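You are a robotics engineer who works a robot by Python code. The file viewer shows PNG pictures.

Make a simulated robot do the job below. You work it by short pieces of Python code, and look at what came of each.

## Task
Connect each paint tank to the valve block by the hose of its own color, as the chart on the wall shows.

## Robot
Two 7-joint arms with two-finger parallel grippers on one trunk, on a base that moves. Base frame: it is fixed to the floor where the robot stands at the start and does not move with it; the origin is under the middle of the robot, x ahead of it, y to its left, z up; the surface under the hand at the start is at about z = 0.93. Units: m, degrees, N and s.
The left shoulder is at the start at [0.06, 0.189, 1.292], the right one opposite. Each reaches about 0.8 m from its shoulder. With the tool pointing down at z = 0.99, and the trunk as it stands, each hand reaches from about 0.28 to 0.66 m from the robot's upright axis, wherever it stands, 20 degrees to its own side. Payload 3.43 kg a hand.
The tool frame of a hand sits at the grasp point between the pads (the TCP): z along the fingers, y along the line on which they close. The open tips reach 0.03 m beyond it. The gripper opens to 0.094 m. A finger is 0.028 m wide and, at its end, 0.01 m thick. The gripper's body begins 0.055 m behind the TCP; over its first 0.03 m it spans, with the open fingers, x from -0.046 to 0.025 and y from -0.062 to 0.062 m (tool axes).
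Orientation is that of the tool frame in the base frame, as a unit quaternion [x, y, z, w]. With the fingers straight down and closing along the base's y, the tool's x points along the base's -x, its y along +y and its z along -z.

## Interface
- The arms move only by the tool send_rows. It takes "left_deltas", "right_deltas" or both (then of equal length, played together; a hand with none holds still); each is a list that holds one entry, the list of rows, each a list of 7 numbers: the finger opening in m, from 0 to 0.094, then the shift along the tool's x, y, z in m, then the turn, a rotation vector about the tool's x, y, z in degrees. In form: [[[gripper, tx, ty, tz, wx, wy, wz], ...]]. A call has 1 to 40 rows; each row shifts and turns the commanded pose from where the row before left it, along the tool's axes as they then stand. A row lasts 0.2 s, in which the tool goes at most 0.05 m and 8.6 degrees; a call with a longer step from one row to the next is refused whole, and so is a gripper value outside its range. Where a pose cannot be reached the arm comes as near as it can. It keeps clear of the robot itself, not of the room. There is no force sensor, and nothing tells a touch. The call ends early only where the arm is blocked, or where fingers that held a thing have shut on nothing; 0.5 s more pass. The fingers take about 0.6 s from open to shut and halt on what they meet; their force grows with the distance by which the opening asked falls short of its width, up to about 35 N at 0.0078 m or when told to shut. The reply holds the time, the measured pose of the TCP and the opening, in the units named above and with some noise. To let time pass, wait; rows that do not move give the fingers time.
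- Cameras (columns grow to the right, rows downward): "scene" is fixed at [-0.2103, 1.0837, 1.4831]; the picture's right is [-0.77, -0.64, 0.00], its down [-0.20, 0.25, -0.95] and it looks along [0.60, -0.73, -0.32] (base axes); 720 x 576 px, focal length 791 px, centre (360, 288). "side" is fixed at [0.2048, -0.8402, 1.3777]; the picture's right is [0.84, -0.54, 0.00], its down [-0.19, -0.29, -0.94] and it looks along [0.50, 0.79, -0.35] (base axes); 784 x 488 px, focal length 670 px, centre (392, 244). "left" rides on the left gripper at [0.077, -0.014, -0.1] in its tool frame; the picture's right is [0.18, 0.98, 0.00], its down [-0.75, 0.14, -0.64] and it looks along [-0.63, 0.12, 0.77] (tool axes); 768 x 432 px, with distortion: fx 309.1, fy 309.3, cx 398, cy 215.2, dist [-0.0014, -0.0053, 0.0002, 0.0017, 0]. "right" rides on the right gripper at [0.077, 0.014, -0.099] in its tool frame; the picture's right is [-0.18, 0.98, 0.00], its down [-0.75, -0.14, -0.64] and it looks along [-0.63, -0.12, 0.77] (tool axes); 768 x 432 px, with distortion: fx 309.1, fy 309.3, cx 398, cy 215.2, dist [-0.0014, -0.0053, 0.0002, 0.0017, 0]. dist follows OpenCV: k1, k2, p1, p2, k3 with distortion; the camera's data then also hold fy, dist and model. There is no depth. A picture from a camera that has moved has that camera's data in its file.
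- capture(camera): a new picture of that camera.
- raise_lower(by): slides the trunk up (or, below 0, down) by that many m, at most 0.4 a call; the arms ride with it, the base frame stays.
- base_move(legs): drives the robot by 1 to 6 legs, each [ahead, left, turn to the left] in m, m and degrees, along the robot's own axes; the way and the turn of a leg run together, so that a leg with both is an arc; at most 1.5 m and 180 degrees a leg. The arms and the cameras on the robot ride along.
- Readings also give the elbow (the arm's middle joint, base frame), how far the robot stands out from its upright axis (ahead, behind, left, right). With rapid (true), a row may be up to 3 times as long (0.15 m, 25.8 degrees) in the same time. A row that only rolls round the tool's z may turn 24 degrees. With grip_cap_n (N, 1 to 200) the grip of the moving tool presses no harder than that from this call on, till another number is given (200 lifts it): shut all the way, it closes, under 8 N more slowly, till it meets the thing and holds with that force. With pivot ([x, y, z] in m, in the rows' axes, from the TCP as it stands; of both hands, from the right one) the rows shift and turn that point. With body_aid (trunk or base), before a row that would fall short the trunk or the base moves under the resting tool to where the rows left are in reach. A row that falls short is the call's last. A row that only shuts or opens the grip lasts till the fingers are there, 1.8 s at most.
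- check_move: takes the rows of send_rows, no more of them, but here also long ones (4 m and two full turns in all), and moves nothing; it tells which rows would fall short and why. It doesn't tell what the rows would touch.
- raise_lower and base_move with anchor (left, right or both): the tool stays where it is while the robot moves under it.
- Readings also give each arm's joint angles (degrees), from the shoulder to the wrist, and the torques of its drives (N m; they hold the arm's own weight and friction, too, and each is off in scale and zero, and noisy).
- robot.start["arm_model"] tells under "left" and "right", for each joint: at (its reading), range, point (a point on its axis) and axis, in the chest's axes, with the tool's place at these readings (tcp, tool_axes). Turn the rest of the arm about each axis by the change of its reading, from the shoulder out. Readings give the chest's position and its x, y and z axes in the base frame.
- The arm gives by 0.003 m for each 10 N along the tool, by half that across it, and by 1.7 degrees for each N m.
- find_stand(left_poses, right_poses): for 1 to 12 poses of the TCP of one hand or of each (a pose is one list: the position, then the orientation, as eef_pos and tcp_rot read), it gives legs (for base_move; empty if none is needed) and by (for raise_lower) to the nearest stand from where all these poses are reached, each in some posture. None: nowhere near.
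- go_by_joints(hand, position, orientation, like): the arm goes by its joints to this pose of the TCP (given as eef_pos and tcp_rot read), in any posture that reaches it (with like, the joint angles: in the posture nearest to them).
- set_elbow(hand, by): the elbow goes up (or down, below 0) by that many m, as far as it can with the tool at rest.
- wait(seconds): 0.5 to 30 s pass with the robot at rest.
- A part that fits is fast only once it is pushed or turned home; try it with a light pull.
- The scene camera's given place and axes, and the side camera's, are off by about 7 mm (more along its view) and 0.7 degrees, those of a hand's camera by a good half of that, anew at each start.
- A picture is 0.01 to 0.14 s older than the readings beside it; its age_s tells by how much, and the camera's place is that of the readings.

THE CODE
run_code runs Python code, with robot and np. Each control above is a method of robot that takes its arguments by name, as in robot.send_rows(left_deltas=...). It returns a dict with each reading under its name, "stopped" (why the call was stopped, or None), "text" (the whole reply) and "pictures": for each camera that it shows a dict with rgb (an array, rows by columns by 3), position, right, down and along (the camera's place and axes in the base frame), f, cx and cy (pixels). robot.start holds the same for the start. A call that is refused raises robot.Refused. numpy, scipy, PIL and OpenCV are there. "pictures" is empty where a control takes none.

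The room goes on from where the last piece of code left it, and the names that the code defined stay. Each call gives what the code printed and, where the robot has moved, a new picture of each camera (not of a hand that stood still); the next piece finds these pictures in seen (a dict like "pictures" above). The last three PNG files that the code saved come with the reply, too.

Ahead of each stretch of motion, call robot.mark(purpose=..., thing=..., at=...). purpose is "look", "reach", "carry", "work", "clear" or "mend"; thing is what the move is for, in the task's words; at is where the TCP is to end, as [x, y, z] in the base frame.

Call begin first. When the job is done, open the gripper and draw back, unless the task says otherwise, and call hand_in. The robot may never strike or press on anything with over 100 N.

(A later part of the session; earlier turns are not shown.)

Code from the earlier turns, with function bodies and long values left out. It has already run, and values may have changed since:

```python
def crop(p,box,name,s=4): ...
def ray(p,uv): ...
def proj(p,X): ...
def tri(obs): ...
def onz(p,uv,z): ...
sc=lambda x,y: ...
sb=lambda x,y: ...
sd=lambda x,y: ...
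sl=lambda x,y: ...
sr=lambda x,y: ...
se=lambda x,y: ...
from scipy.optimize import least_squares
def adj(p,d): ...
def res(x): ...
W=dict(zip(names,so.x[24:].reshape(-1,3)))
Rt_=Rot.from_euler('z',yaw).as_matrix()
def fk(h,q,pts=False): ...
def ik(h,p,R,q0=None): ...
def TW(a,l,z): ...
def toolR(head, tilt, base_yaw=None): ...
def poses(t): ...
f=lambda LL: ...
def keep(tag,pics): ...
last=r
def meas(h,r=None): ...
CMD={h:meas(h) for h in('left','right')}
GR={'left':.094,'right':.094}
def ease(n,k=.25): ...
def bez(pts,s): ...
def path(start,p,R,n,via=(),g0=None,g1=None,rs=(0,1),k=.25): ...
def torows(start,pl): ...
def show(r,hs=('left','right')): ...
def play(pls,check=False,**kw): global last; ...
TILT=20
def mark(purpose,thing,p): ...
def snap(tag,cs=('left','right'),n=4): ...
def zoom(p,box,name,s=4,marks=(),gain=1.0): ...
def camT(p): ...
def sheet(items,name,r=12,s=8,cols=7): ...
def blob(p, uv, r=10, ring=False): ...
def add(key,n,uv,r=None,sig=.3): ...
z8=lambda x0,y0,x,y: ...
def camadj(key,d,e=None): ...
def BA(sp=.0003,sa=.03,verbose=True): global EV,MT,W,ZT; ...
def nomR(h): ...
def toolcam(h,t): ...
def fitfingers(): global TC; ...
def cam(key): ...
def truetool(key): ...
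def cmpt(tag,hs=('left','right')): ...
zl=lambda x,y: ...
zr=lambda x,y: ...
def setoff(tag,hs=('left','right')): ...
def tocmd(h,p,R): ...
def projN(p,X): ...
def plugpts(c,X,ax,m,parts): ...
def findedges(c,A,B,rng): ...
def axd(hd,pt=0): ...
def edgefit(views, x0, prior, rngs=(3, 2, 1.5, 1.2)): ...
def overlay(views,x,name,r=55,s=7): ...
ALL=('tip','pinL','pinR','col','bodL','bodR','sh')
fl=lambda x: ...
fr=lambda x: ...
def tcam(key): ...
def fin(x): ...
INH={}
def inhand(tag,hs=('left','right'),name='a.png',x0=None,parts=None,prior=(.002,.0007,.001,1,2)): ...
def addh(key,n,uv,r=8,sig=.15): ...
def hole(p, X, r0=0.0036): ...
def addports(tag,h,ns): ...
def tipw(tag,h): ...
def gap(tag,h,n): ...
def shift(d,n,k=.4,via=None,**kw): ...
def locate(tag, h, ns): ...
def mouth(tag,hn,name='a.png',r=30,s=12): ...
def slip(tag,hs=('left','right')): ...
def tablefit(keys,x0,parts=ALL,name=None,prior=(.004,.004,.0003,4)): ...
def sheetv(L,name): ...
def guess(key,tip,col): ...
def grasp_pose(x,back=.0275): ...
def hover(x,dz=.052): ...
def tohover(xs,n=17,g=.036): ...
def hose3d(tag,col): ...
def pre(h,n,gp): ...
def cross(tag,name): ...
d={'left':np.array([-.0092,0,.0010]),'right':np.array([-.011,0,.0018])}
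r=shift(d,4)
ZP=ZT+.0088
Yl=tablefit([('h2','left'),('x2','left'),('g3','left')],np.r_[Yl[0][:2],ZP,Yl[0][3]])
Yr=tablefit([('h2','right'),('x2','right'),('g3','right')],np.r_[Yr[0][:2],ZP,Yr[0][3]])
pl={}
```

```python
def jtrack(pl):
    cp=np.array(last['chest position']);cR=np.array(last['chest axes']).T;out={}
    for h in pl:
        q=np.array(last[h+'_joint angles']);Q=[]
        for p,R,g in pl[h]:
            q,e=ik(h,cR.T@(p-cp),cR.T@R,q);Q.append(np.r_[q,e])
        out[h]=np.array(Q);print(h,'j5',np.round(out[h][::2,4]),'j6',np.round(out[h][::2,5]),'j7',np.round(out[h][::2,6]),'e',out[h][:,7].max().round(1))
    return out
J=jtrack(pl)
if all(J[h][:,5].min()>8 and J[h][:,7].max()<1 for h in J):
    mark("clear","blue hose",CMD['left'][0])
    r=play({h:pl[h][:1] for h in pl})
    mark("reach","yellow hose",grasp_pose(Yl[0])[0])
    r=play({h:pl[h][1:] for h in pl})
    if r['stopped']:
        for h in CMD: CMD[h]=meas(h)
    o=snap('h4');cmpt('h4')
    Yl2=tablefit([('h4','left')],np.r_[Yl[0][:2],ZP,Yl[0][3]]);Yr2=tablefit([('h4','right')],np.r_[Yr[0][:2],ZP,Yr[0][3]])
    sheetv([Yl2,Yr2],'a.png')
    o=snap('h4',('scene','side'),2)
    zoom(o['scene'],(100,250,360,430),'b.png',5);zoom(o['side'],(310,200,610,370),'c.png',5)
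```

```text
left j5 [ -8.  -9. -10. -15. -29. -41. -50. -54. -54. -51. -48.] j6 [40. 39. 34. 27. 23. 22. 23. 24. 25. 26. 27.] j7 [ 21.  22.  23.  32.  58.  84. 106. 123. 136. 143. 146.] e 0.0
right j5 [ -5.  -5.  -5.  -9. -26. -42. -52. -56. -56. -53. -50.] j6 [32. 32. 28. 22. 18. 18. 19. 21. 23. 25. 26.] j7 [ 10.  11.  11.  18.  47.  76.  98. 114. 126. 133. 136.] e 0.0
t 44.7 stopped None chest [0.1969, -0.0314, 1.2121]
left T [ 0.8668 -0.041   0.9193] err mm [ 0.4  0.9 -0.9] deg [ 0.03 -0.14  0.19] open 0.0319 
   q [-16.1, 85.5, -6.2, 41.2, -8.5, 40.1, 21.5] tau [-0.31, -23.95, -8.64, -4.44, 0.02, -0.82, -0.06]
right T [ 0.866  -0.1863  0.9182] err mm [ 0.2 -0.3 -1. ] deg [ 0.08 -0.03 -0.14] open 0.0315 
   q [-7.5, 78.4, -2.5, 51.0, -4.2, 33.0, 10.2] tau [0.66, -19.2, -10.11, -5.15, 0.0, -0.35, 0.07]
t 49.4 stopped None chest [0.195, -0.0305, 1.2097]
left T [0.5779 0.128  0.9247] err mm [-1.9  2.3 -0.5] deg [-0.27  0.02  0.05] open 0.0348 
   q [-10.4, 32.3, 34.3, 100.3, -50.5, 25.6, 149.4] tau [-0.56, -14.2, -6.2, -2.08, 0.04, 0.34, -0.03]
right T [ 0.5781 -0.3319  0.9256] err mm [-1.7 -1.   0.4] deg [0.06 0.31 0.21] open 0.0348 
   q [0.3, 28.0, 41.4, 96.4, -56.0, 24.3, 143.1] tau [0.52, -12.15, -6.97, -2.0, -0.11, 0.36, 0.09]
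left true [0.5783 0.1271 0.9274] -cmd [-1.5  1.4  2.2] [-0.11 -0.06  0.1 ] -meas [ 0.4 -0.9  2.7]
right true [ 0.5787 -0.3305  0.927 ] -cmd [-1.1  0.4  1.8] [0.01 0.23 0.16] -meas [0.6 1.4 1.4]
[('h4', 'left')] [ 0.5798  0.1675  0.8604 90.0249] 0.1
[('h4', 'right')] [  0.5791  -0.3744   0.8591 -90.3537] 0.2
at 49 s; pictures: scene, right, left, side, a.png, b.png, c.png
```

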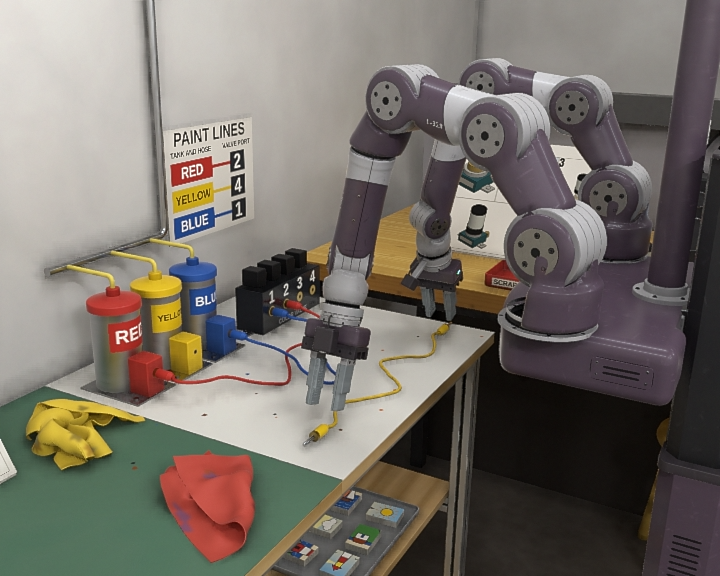

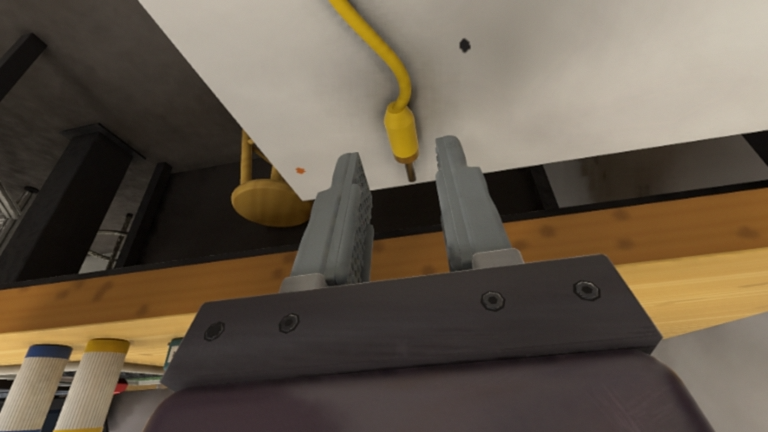

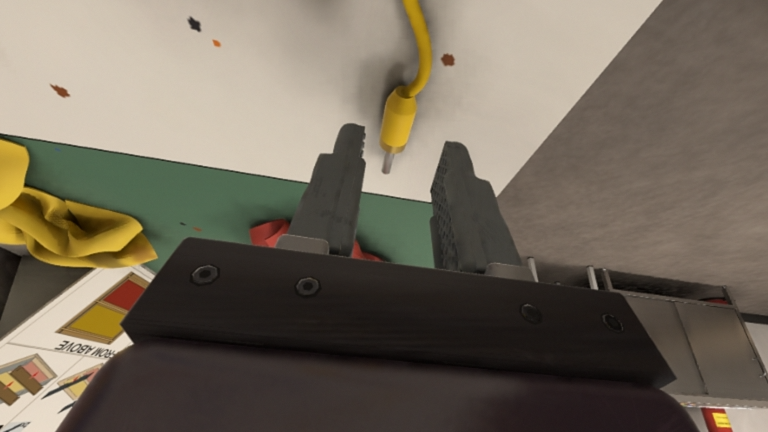

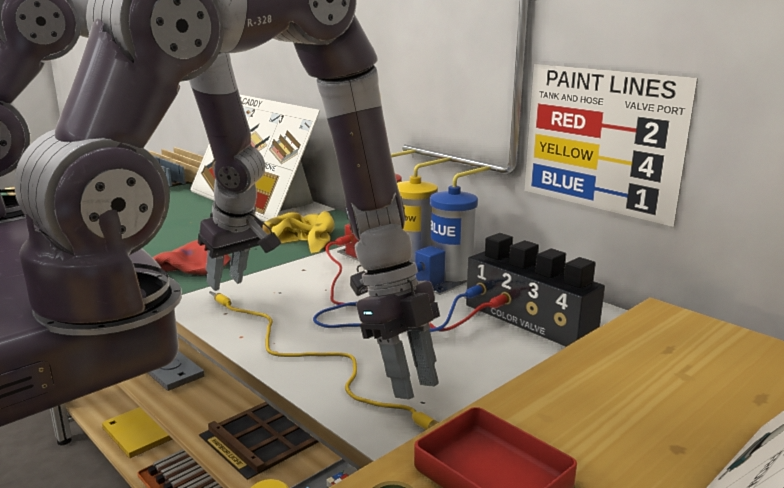

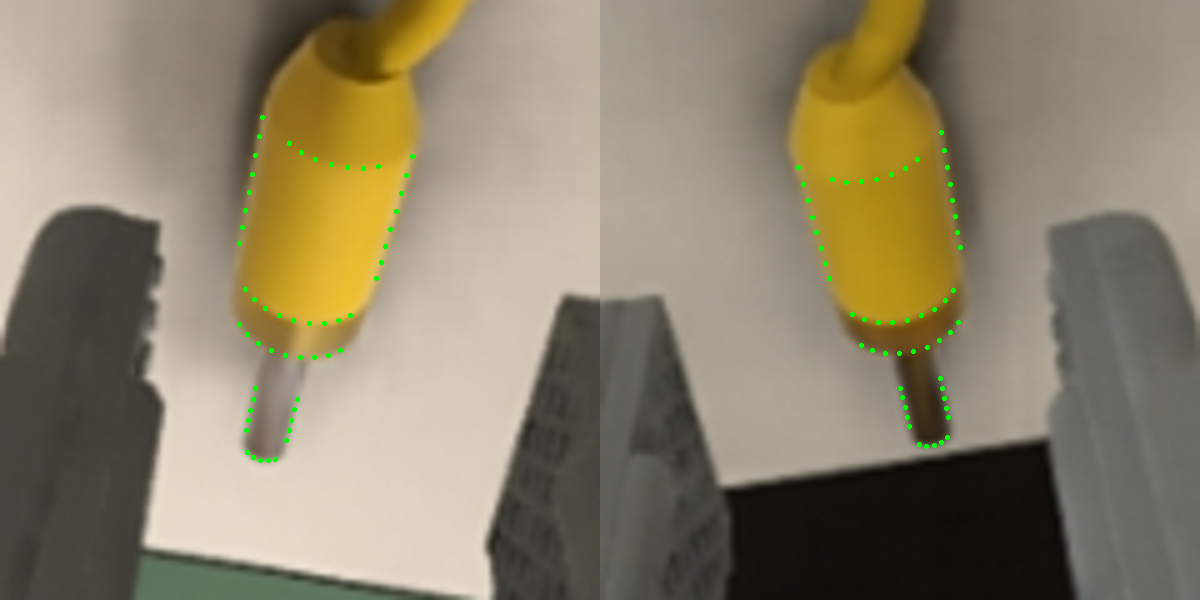

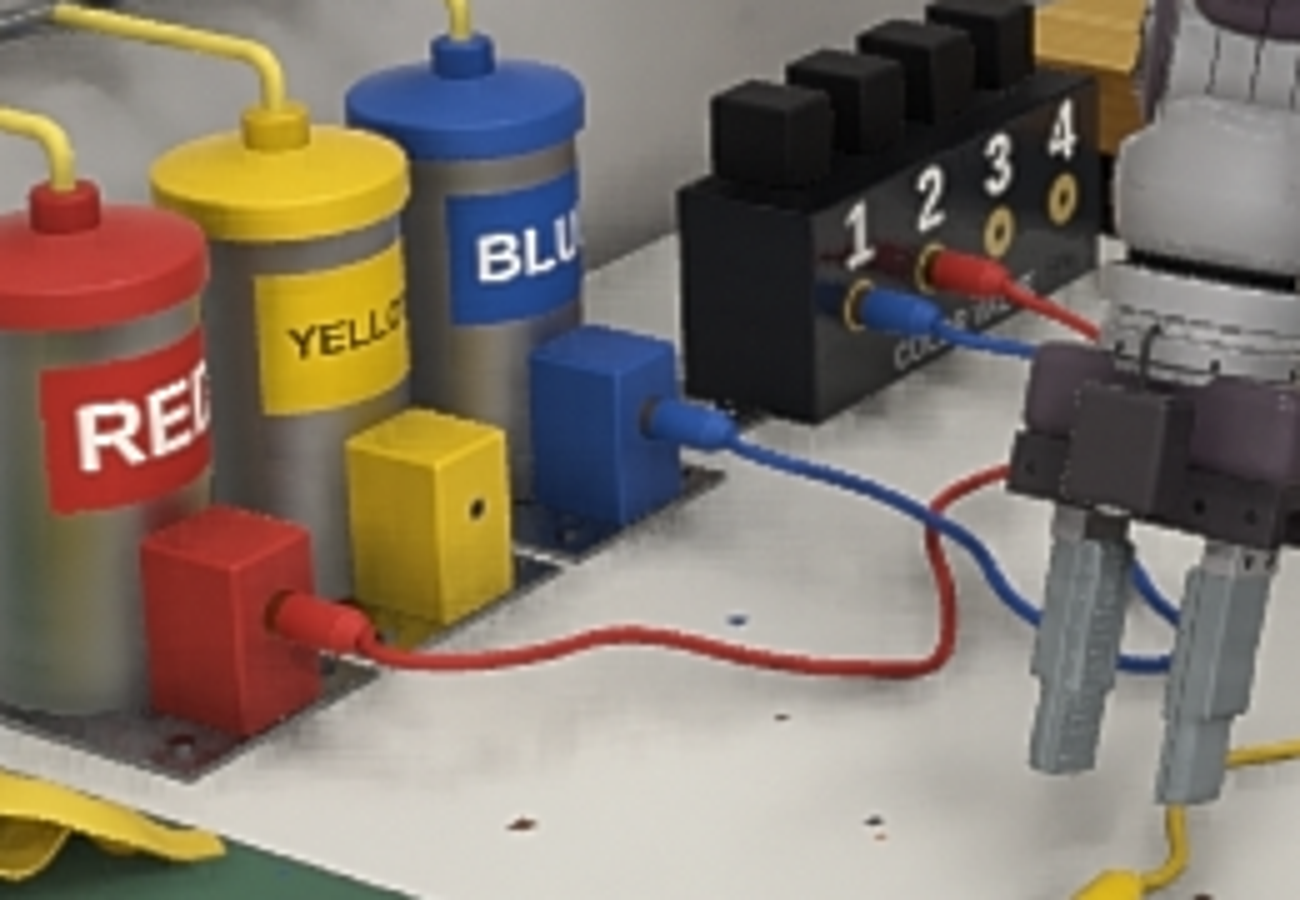

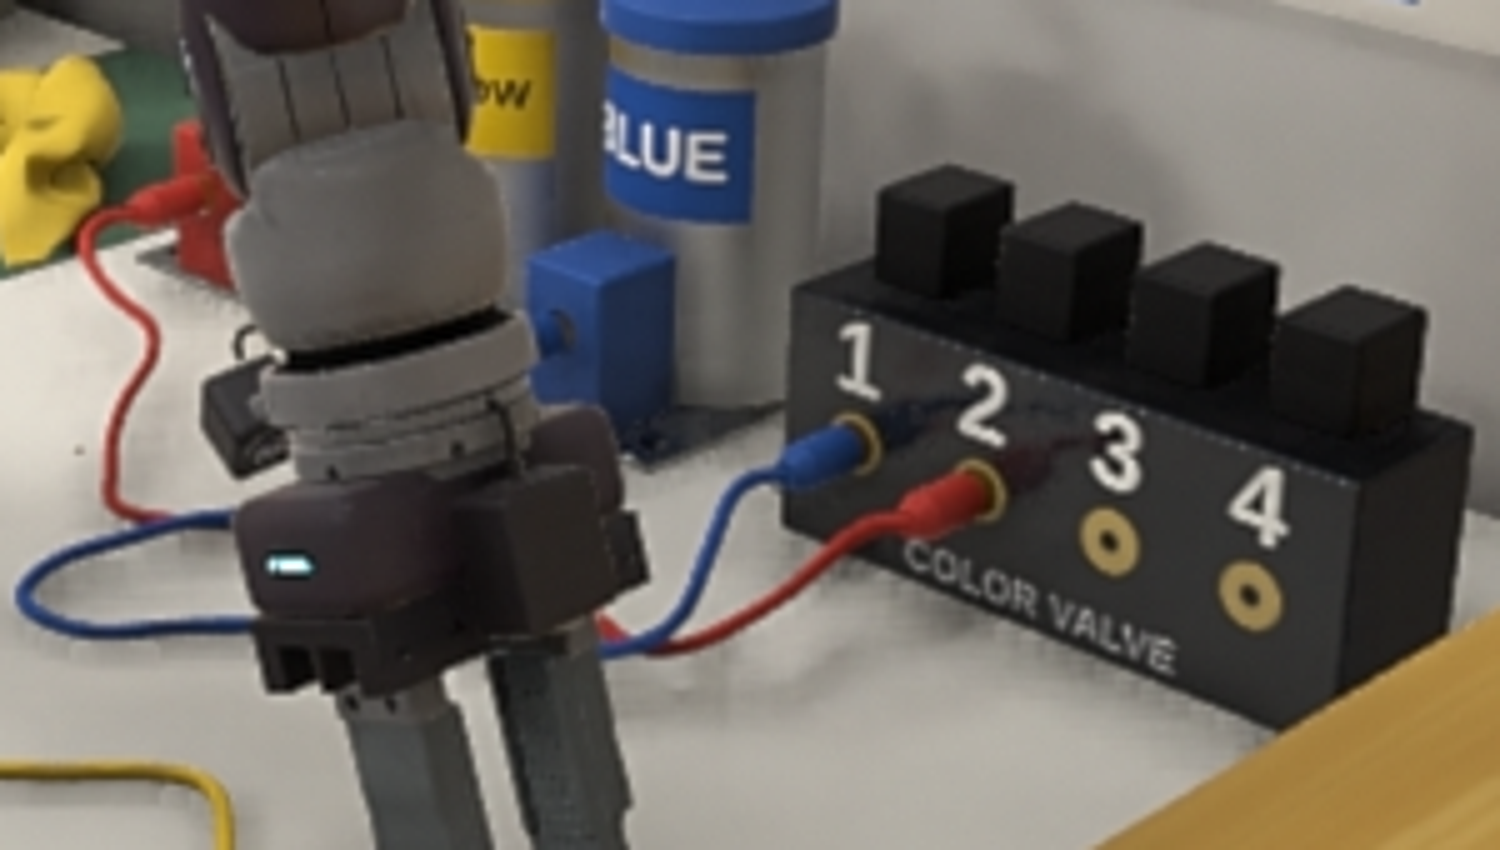

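```python
add(('h4','left'),'s_brown',(61,91),14);add(('h4','left'),'s_blk2',(195,24),11);add(('h4','left'),'s_or2',(217,43),7);add(('h4','left'),'s_br2',(448,60),10)
add(('h4','right'),'s_black',(465,45),10);add(('h4','right'),'s_or3',(300,170.7),7)
BA(.0008,.05,False);fitfingers();cmpt('h4');ZP=ZT+.0088
pr=(.004,.004,.0001,4)
Yl2=tablefit([('h4','left'),('h2','left')],np.r_[Yl[0][:2],ZP,Yl[0][3]],prior=pr);Yr2=tablefit([('h4','right'),('h2','right')],np.r_[Yr[0][:2],ZP,Yr[0][3]],prior=pr)
setoff('h4')
tg={'left':grasp_pose(Yl2[0],.0268),'right':grasp_pose(Yr2[0],.0275)}
pl={}
for h in tg:
    p,R=tocmd(h,*tg[h]);pl[h]=path(CMD[h],p-[0,0,.0003],R,5,[],GR[h],.03,k=.4)
print({h:Rt_.T@pl[h][-1][0] for h in pl})
assert all(pl[h][-1][0][2]>.8812 for h in pl)
r=play(pl)
o=snap('g4');cmpt('g4');inhand('g4',x0=[.027,0,-.025,0,0.1],parts=ALL,prior=(.002,.002,.0007,1,.3),name='b.png')
if all(abs(INH[h][1])<.002 and INH[h][0]>.0253 and INH[h][2]>-.0253 for h in INH):
    r=play({h:[(*CMD[h],0.)] for h in CMD})
    o=snap('c4');inhand('c4',prior=(.001,.002,.0004,.5,.4))
```

```text
cost 25.063219036021387 nobs 89 table 0.8501987423392935 0.001904653574251104
[ 0.0723 -0.0138 -0.0979  0.0795  0.0124 -0.0994  0.0013] 0.3439382625403482
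left implied nominal mount [ 0.077  -0.0145 -0.0981]
right implied nominal mount [ 0.0766  0.0148 -0.0988]
left true [0.5781 0.127  0.9266] -cmd [-1.6  1.4  1.4] [-0.12 -0.04  0.1 ] -meas [ 0.3 -1.   1.9]
right true [ 0.5789 -0.33    0.9267] -cmd [-0.9  0.9  1.5] [0.01 0.23 0.16] -meas [0.8 1.9 1.1]
[('h4', 'left'), ('h2', 'left')] [ 0.5797  0.1681  0.8589 90.2086] 0.2
[('h4', 'right'), ('h2', 'right')] [  0.5793  -0.3739   0.8589 -90.3798] 0.18
{'left': array([0.5814, 0.14  , 0.8825]), 'right': array([ 0.5804, -0.3473,  0.8824])}
t 50.8 stopped None chest [0.1947, -0.0308, 1.2099]
left T [0.5801 0.1411 0.8836] err mm [-1.3  1.1  1.1] deg [-0.31 -0.02 -0.18] open 0.0318 
   q [-8.0, 37.1, 40.2, 93.0, -58.6, 23.1, 155.1] tau [-0.17, -14.06, -5.67, -1.7, 0.07, -0.03, -0.04]
right T [ 0.5796 -0.3476  0.883 ] err mm [-0.8 -0.3  0.6] deg [ 0.37  0.09 -0.08] open 0.0318 
   q [3.3, 32.9, 47.4, 88.1, -63.4, 22.1, 148.6] tau [0.52, -12.59, -6.87, -2.09, -0.11, 0.32, 0.13]
left true [0.58   0.1386 0.8842] -cmd [-1.4 -1.4  1.7] [-0.25 -0.   -0.12] -meas [-0.1 -2.5  0.6]
right true [ 0.5792 -0.3454  0.8846] -cmd [-1.2  1.9  2.2] [ 0.26  0.19 -0.04] -meas [-0.4  2.2  1.6]
left in hand [ 0.0262  0.     -0.0244  0.2101  0.105 ] sd [0.0005 0.0001 0.0003 0.097  0.1594] 0.11 tip [ 0.0541  0.0001 -0.0243]
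right in hand [ 0.0265 -0.0004 -0.0247  0.2837  0.393 ] sd [0.0006 0.0001 0.0004 0.1037 0.193 ] 0.11 tip [ 0.0543 -0.0003 -0.0245]
t 51.5 stopped None chest [0.1951, -0.0306, 1.2097]
left T [0.5802 0.1409 0.8836] err mm [-1.2  0.9  1.1] deg [-0.07  0.04 -0.17] open 0.0158 
   q [-8.2, 37.1, 40.2, 92.9, -58.6, 23.4, 155.3] tau [-0.41, -13.73, -5.3, -1.22, 0.08, 0.32, -0.05]
right T [ 0.5811 -0.3487  0.8826] err mm [ 0.8 -1.4  0.2] deg [ 0.47  0.18 -0.02] open 0.0157 
   q [3.2, 32.9, 47.3, 88.2, -63.2, 22.1, 148.4] tau [0.74, -11.93, -7.3, -1.88, 0.02, 0.38, 0.04]
left in hand [ 0.0264  0.0001 -0.0245  0.0127 -0.2138] sd [0.0005 0.0001 0.0003 0.1734 0.2347] 0.08 tip [ 0.0543  0.0001 -0.0246]
right in hand [ 0.0269  0.     -0.0247  0.0823  0.4653] sd [0.0005 0.0001 0.0003 0.176  0.2367] 0.11 tip [ 0.0547  0.     -0.0245]
at 52 s; pictures: scene, right, left, side, b.png, a.png
```

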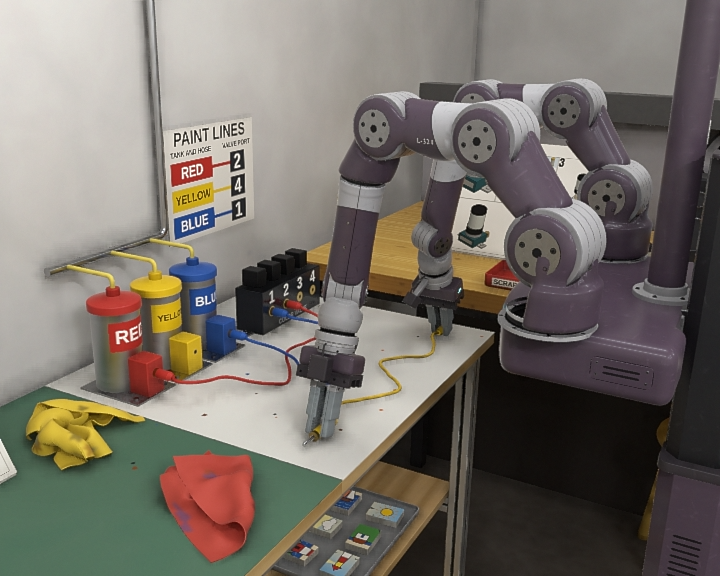

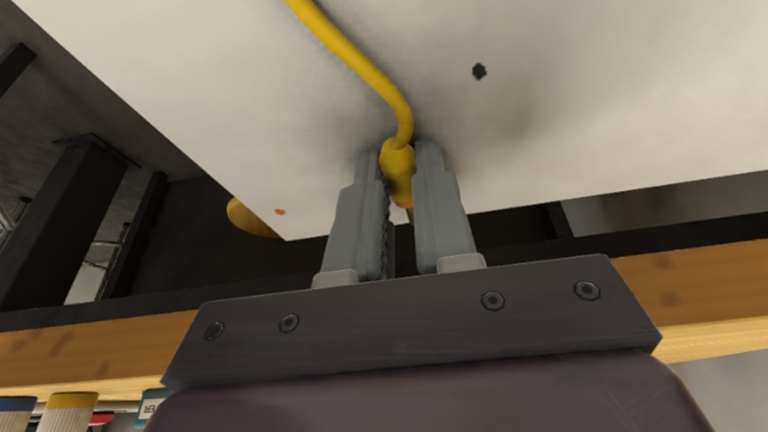

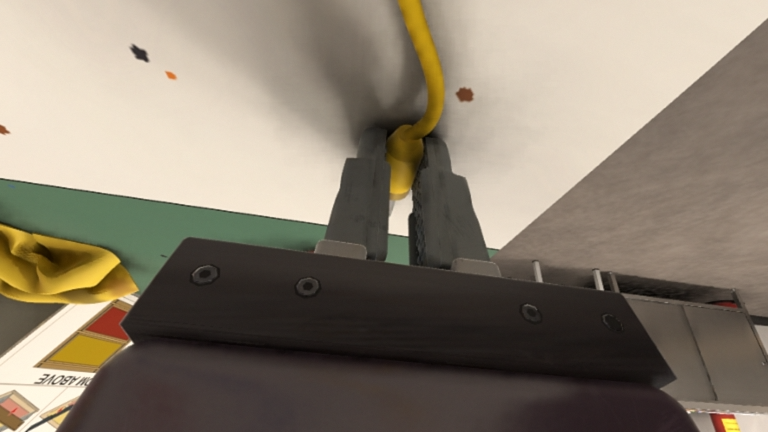

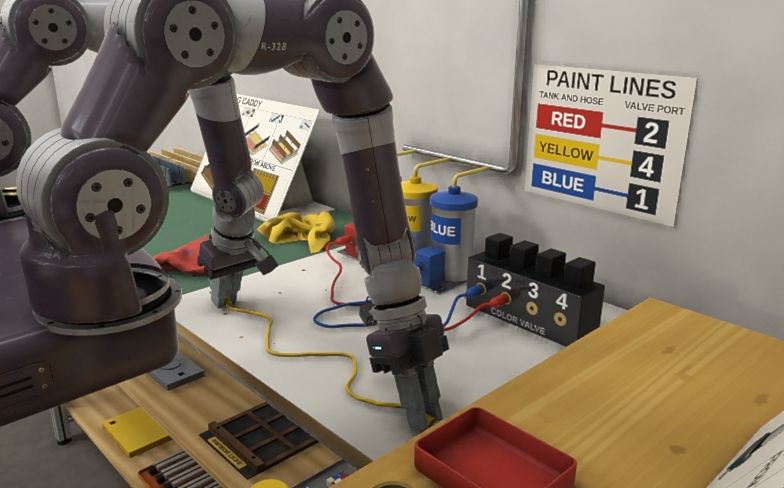

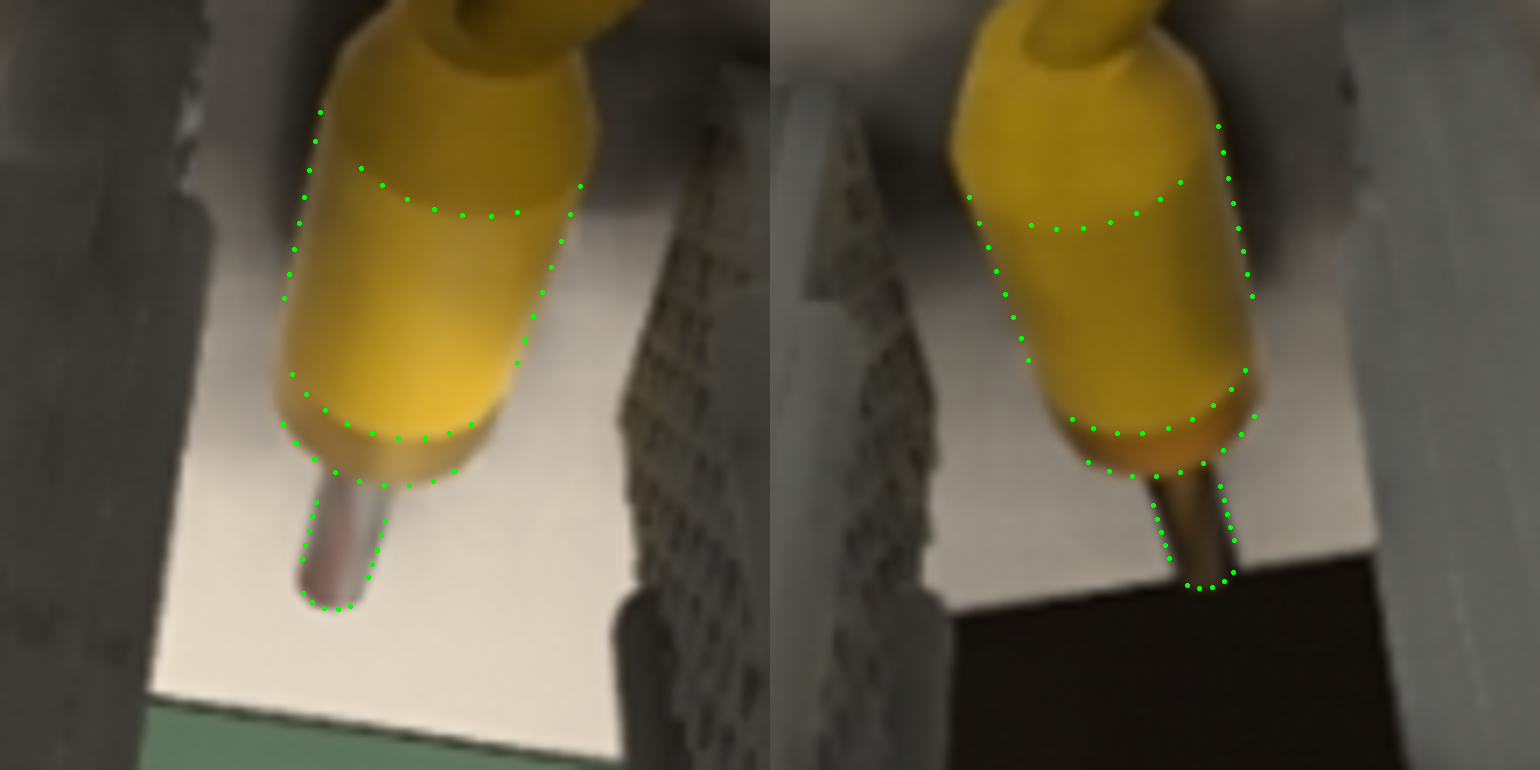

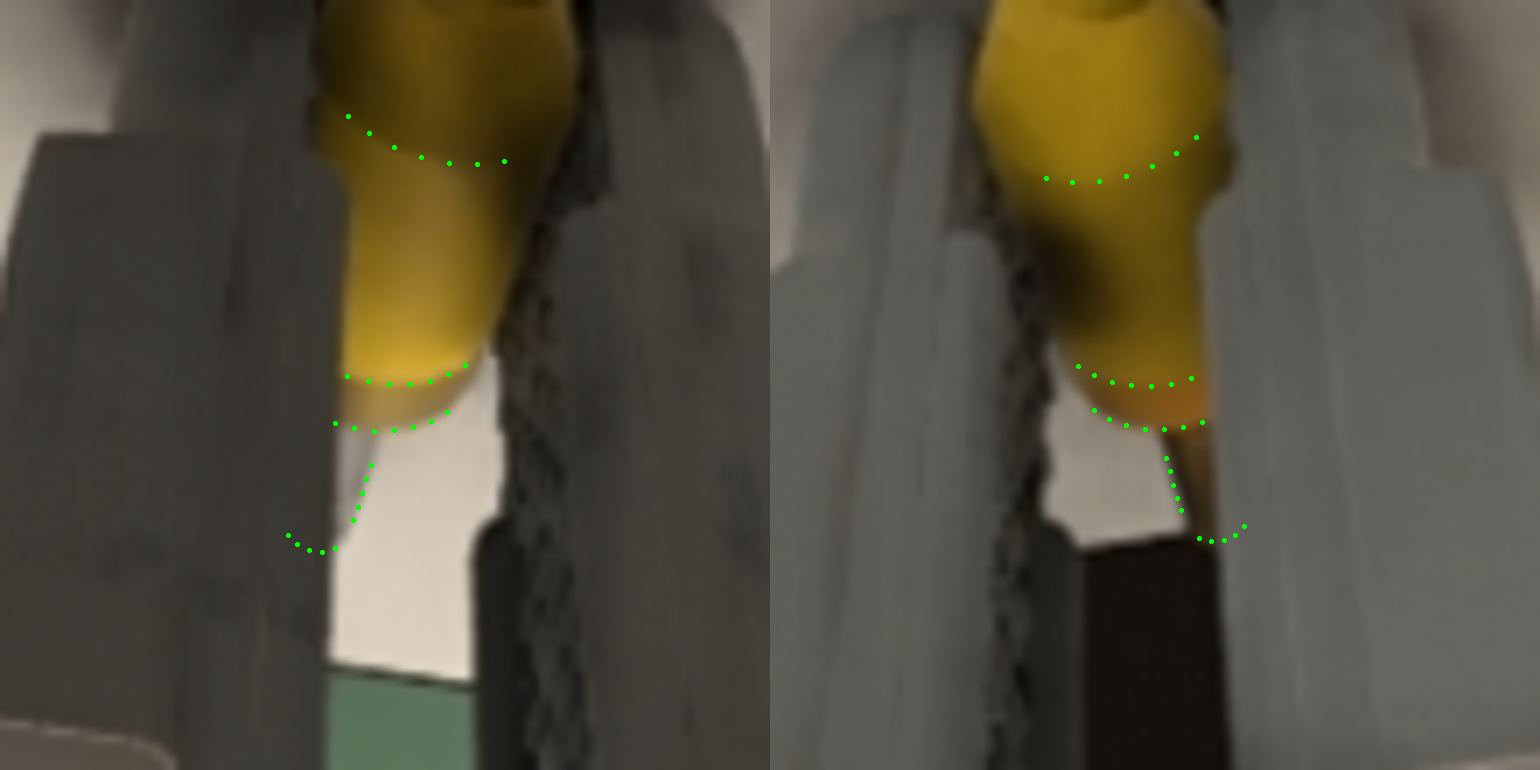

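```python
tg={'left':pre('left','Yt',.008)+TW(0,0,.001),'right':pre('right','v4',.009)}
pl={h:path(CMD[h],tg[h],toolR(0,TILT),24,[CMD[h][0]+TW(0,0,.19),(CMD[h][0]*.4+tg[h]*.6)+TW(-.02,0,.22),tg[h]+TW(-.045,0,.05)],0,0,rs=(.15,.88),k=.22) for h in tg}
print(np.array([np.r_[Rt_.T@a[0],Rt_.T@b[0]] for a,b in zip(pl['left'],pl['right'])]))
ck=play(pl,check=True);print(ck);J=jtrack(pl)
if 'every row' in ck and all(J[h][:,5].min()>8 and J[h][:,7].max()<1 for h in J):
    mark("carry","yellow hose",tg['left'])
    r=play(pl)
    if r['stopped']:
        for h in CMD: CMD[h]=meas(h)
    else:
        o=snap('p4');cmpt('p4');slip('p4')
        zoom(o['left'],(0,0,768,432),'b.png',2);zoom(o['right'],(0,0,768,432),'c.png',2)
```

```text
[[ 0.5814  0.14    0.8863  0.5804 -0.3473  0.8862]
 [ 0.5817  0.1399  0.8975  0.5807 -0.3473  0.8974]
 [ 0.583   0.1394  0.9153  0.582  -0.3473  0.9152]
 [ 0.5862  0.1383  0.9384  0.5852 -0.3473  0.9383]
 [ 0.5926  0.1361  0.9649  0.5916 -0.3473  0.9647]
 [ 0.6028  0.1325  0.9912  0.6018 -0.3473  0.991 ]
 [ 0.6154  0.128   1.0123  0.6145 -0.3473  1.0121]
 [ 0.63    0.1229  1.0284  0.6292 -0.3473  1.0281]
 [ 0.646   0.1172  1.0395  0.6452 -0.3473  1.0391]
 [ 0.663   0.1112  1.0458  0.6623 -0.3472  1.0453]
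 [ 0.6805  0.1051  1.0475  0.6799 -0.3472  1.0469]
 [ 0.6983  0.0989  1.045   0.6978 -0.3472  1.0443]
 [ 0.716   0.0929  1.0386  0.7156 -0.3472  1.0379]
 [ 0.7334  0.0871  1.029   0.733  -0.3472  1.0281]
 [ 0.7502  0.0818  1.0165  0.7499 -0.3472  1.0156]
 [ 0.7661  0.0769  1.0019  0.7659 -0.3472  1.0009]
 [ 0.7811  0.0727  0.9859  0.781  -0.3472  0.9848]
 [ 0.7951  0.0691  0.9691  0.795  -0.3472  0.9681]
 [ 0.808   0.0664  0.9526  0.8079 -0.3471  0.9515]
 [ 0.818   0.0648  0.9393  0.8179 -0.3471  0.9382]
 [ 0.8252  0.064   0.93    0.8252 -0.3471  0.9288]
 [ 0.8301  0.0637  0.924   0.83   -0.3471  0.9228]
 [ 0.8329  0.0636  0.9207  0.8328 -0.3471  0.9195]
 [ 0.8338  0.0636  0.9197  0.8338 -0.3471  0.9185]]
every row is in reach
left j5 [-57. -53. -43. -39. -37. -35. -33. -28. -20.  -7.  -6.  -5.] j6 [24. 25. 30. 33. 34. 32. 29. 25. 22. 21. 23. 24.] j7 [154. 149. 139. 124. 108.  93.  78.  61.  39.  13.  11.  11.] e 0.0
right j5 [-63. -59. -49. -43. -39. -35. -29. -19.  -5.   8.   8.   8.] j6 [22. 24. 27. 29. 29. 27. 24. 21. 20. 22. 25. 26.] j7 [149. 144. 132. 115.  97.  79.  60.  37.  10. -17. -17. -16.] e 0.0
t 56.8 stopped None chest [0.1967, -0.0323, 1.2137]
left T [0.833  0.0654 0.9188] err mm [-0.9  1.8 -0.9] deg [ 0.15  0.08 -0.18] open 0.0158 
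   q [-5.8, 68.0, 4.6, 64.3, -5.2, 23.1, 10.4] tau [-0.07, -22.08, -8.01, -4.36, -0.01, -0.82, 0.01]
right T [ 0.8328 -0.3473  0.9189] err mm [-1.  -0.2  0.4] deg [ 0.13  0.08 -0.06] open 0.0157 
   q [9.7, 68.2, 6.9, 59.7, 8.1, 25.5, -16.5] tau [0.66, -18.64, -9.67, -4.84, -0.05, -0.4, 0.08]
left true [0.8333 0.066  0.9196] -cmd [-0.5  2.4 -0. ] [ 0.04 -0.   -0.15] -meas [0.4 0.6 0.8]
right true [ 0.8347 -0.3467  0.9214] -cmd [1.  0.4 2.9] [ 0.18 -0.03 -0.05] -meas [2.  0.6 2.5]
left slip [-0.15  0.03  0.    0.02 -0.17] 0.11
right slip [ 0.06 -0.04  0.   -0.02  0.17] 0.11
at 57 s; pictures: scene, right, left, side, b.png, c.png
```

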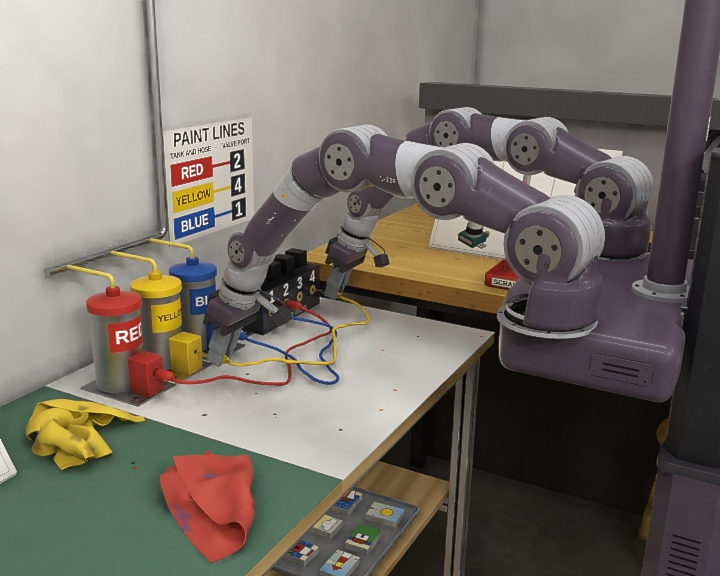

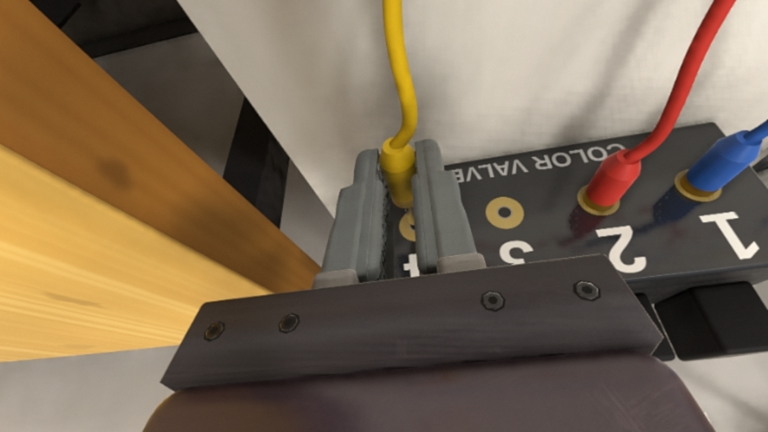

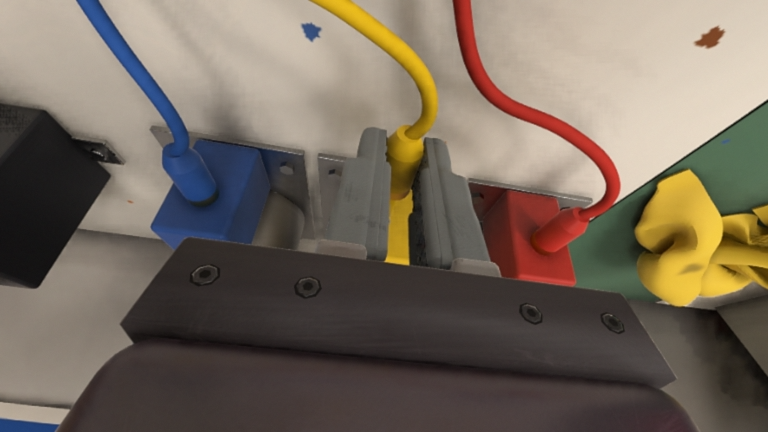

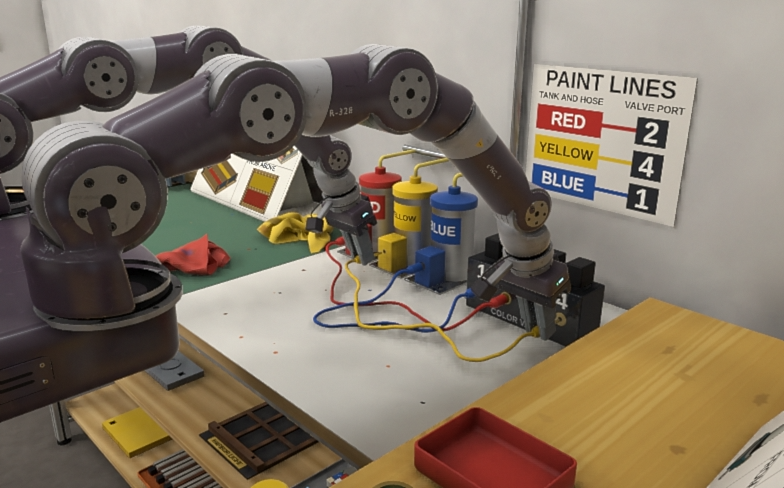

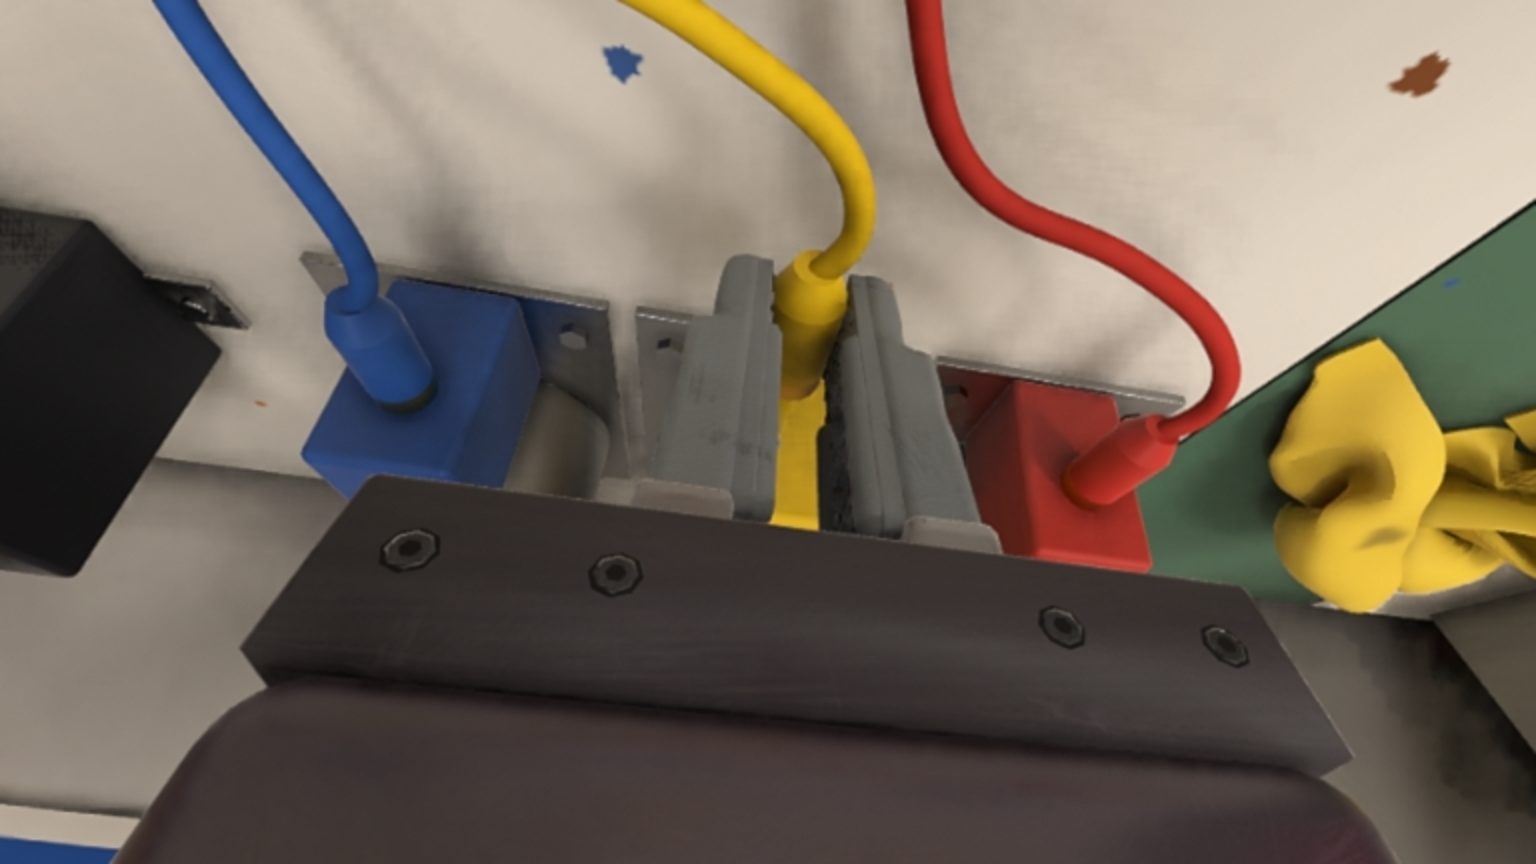

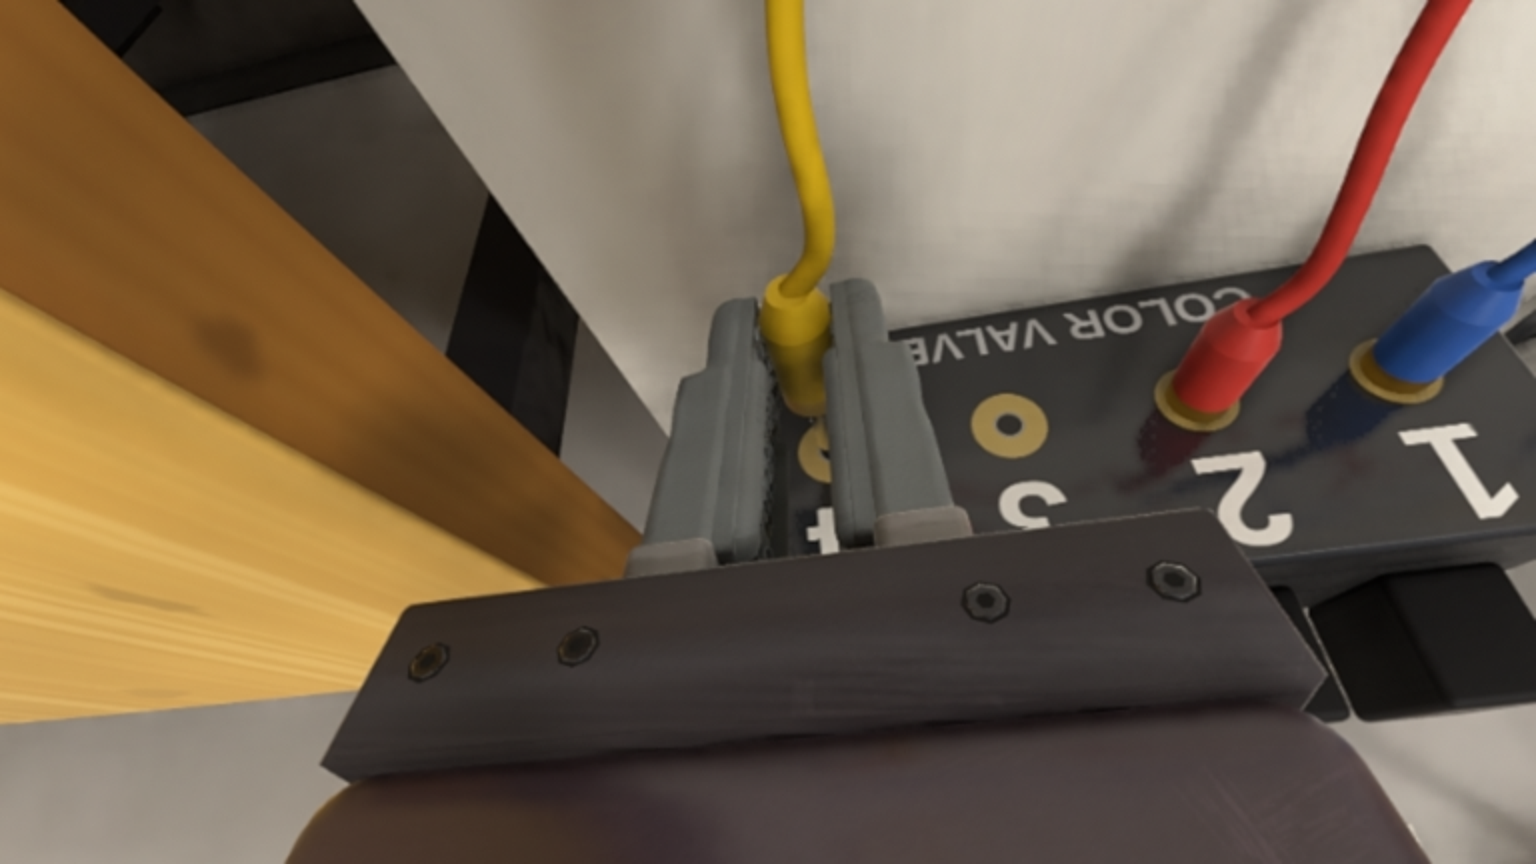

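```python
add(('p4','left'),'s_blue',(311,31),15,.2);add(('p4','left'),'s_brown',(710,37.5),20,.25)
W['s_or4']=onz(cam(('p2','left')),(250,219),ZT);add(('p2','left'),'s_or4',(250,219),5,.2);add(('p4','left'),'s_or4',(130.3,201.8),6,.2)
W['g_blue']=onz(cam(('p1','left')),(561,123.5),ZT);add(('p1','left'),'g_blue',(561,123.5),7,.25);add(('p4','left'),'g_blue',(726,141.3),7,.25)
W['s_or5']=onz(cam(('p1','left')),(286.7,126.6),ZT);add(('p1','left'),'s_or5',(286.7,126.6),6,.2);add(('p2','left'),'s_or5',(601.6,173),6,.2)
BA(.0008,.05);fitfingers()
def ringloc(tag,arcs,name=None):
    key=(tag,'right');x=np.r_[np.zeros(6),.0115]
    def pts_(rr):
        A=[];B=[]
        for n,(a0,a1,k) in arcs.items():
            for a in np.radians(np.linspace(a0,a1,k)):
                A.append(W[n]+rr*TW(0,np.cos(a),np.sin(a)));B.append(A[-1]+1e-4*TW(0,-np.sin(a),np.cos(a)))
        return np.array(A),np.array(B)
    locate(tag,'right',['v3']);x[:6]=EV[key]
    for rng in(2,1.5,1.2):
        e,n,ok=findedges(camadj(key,MT['right'],x[:6]),*pts_(x[6]),rng)
        f=lambda x:np.r_[((projN(camadj(key,MT['right'],x[:6]),pts_(x[6])[0])-e)*n).sum(1)*ok/.3,x[:3]/.001,x[3:6]/np.radians(.05)]
        s=least_squares(f,x,x_scale=.001,loss='soft_l1');x=s.x
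    EV[key]=x[:6];print('ring',np.round(Rt_.T@x[:3]*1000,2),x[6],np.median(np.abs(s.fun))*.3)
    if name:zoom(cam(key),(380,130,768,270),name,4,projN(cam(key),pts_(x[6])[0]))
ARC={'v3':(0,345,24),'v2':(10,170,12),'v1':(30,170,12),'v4':(100,200,8)}
ringloc('p4',ARC,'b.png');cmpt('p4')
INH['left'][4]=0.05;INH['right'][4]=.3
gl=gap('p4','left','Yt');gr_=gap('p4','right','v4')
mouth('p4',{'left':'Yt','right':'v4'})
```

```text
shift ('p4', 'left') s_brown (710, 37.5) [710.761   38.2759]
cost 26.656066973210034 nobs 97 table 0.8503473121336235 0.0018855868000986172
scene [-2.   3.1 -0.3] [-0.13  0.29 -0.99] +- [2.3 2.4 2.2] [0.07 0.08 0.07]
side [-2.2  1.5  9.5] [ 0.2  -0.09 -0.36] +- [2.2 2.7 2.3] [0.11 0.1  0.1 ]
left [-0.3  3.6  3.2] [-0.01 -0.23 -0.26] +- [0.5 1.6 1. ] [0.08 0.06 0.05]
right [-2.8 -1.4 -2.1] [-0.21  0.25  0.12] +- [0.5 1.6 1. ] [0.09 0.07 0.05]
('c1', 'left') [-0.   0.2 -0.3] [ 0.   -0.01  0.01]
('c1', 'right') [ 0.6 -0.2 -0.3] [-0.    0.    0.01]
('g1', 'left') [ 0.5 -0.1  0.5] [-0.    0.   -0.02]
('g1', 'right') [-0.   0.4 -0.3] [ 0. -0. -0.]
('g3', 'left') [0.4 0.  0. ] [ 0.   -0.01 -0.  ]
('g3', 'right') [-0.  -0.5  0.7] [-0.01 -0.   -0.02]
('h1', 'left') [-0.4 -0.7  0.5] [ 0.   -0.01  0.02]
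('h1', 'right') [ 0.2 -0.1  0.3] [-0.    0.    0.01]
('h2', 'left') [0.3 1.2 0.5] [ 0.02 -0.    0.01]
('h2', 'right') [-0.6  0.5  0.2] [ 0.    0.01 -0.01]
('h4', 'left') [-0.1 -0.  -0.6] [-0.01  0.02 -0.  ]
('h4', 'right') [ 0.2  0.4 -0.2] [0.   0.   0.01]
('p1', 'left') [ 0.3  0.4 -0.3] [ 0.01 -0.   -0.  ]
('p1', 'right') [-0.2  0.4  0. ] [0.01 0.   0.01]
('p2', 'left') [ 0.5 -0.  -0.5] [-0.03 -0.    0.02]
('p2', 'right') [-0.1 -0.6  0.4] [ 0.   -0.   -0.02]
('p4', 'left') [-0.3 -0.7  0.2] [-0.    0.01 -0.01]
('s0', 'left') [-0.   0.2  0. ] [ 0.   -0.01  0.  ]
('s0', 'right') [-0.1 -0.1 -0.2] [-0.01  0.01 -0.01]
('s1', 'left') [-0.4 -0.2 -0.2] [ 0.01  0.02 -0.03]
('s1', 'right') [0.3 0.2 0.4] [ 0.02 -0.02 -0.01]
('x2', 'left') [-1.1 -0.1  0.4] [ 0.    0.01 -0.  ]
('x2', 'right') [-0.1 -0.5 -1.1] [0.01 0.01 0.02]
Bt [ 0.8964 -0.0406  0.8952] [0.5 0.5 1.9]
Rt [0.897  0.1694 0.8951] [0.6 0.6 1.9]
Yt [0.8965 0.0644 0.8952] [0.5 0.5 1.9]
g_blue [0.8294 0.2484 0.8499] [0.5 1.1 2. ]
s_black [ 0.6173 -0.3144  0.8504] [0.5 0.4 1.9]
s_blk2 [0.6832 0.1227 0.8503] [0.4 0.4 1.9]
s_blue [0.8154 0.0172 0.8503] [0.4 0.4 1.9]
s_br2 [0.5619 0.1136 0.8504] [0.5 0.4 1.9]
s_brown [0.7828 0.1833 0.8503] [0.4 0.5 1.9]
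s_or2 [0.6753 0.1304 0.8504] [0.4 0.4 1.9]
s_or3 [ 0.5015 -0.3831  0.8503] [0.6 0.6 1.9]
s_or4 [ 1.0097 -0.1618  0.8503] [1.  0.6 1.9]
s_or5 [0.869  0.0946 0.8504] [0.4 0.4 1.9]
s_orange [0.5362 0.0191 0.8503] [0.7 0.6 1.9]
v1 [ 0.8964 -0.1846  0.8951] [0.6 0.5 1.9]
v2 [ 0.8965 -0.2386  0.895 ] [0.8 0.5 1.9]
v3 [ 0.8964 -0.2926  0.8951] [0.8 0.5 1.9]
v4 [ 0.8963 -0.3466  0.8951] [0.8 0.6 1.9]
[ 0.0723 -0.0138 -0.0979  0.0795  0.0124 -0.0994  0.0013] 0.3458331245168438
left implied nominal mount [ 0.0771 -0.0144 -0.098 ]
right implied nominal mount [ 0.0766  0.0147 -0.0987]
('p4', 'right') [-0.6  -0.71 -1.45] cost 2.47
ring [-1.34 -0.9  -1.25] 0.011103518113159782 0.08856677306580954
left true [0.833  0.0652 0.9199] -cmd [-0.8  1.6  0.2] [ 0.04  0.   -0.15] -meas [ 0.1 -0.2  1.1]
right true [ 0.8334 -0.3475  0.9203] -cmd [-0.4 -0.4  1.8] [ 0.15 -0.02 -0.03] -meas [ 0.6 -0.2  1.4]
left Yt port-tip mm [ 9.2  -0.77 -0.23] yaw,pitch [-0.14  0.05]
right v4 port-tip mm [ 8.16  0.83 -0.67] yaw,pitch [0.05 0.32]
at 57 s; pictures: b.png, a.png
```

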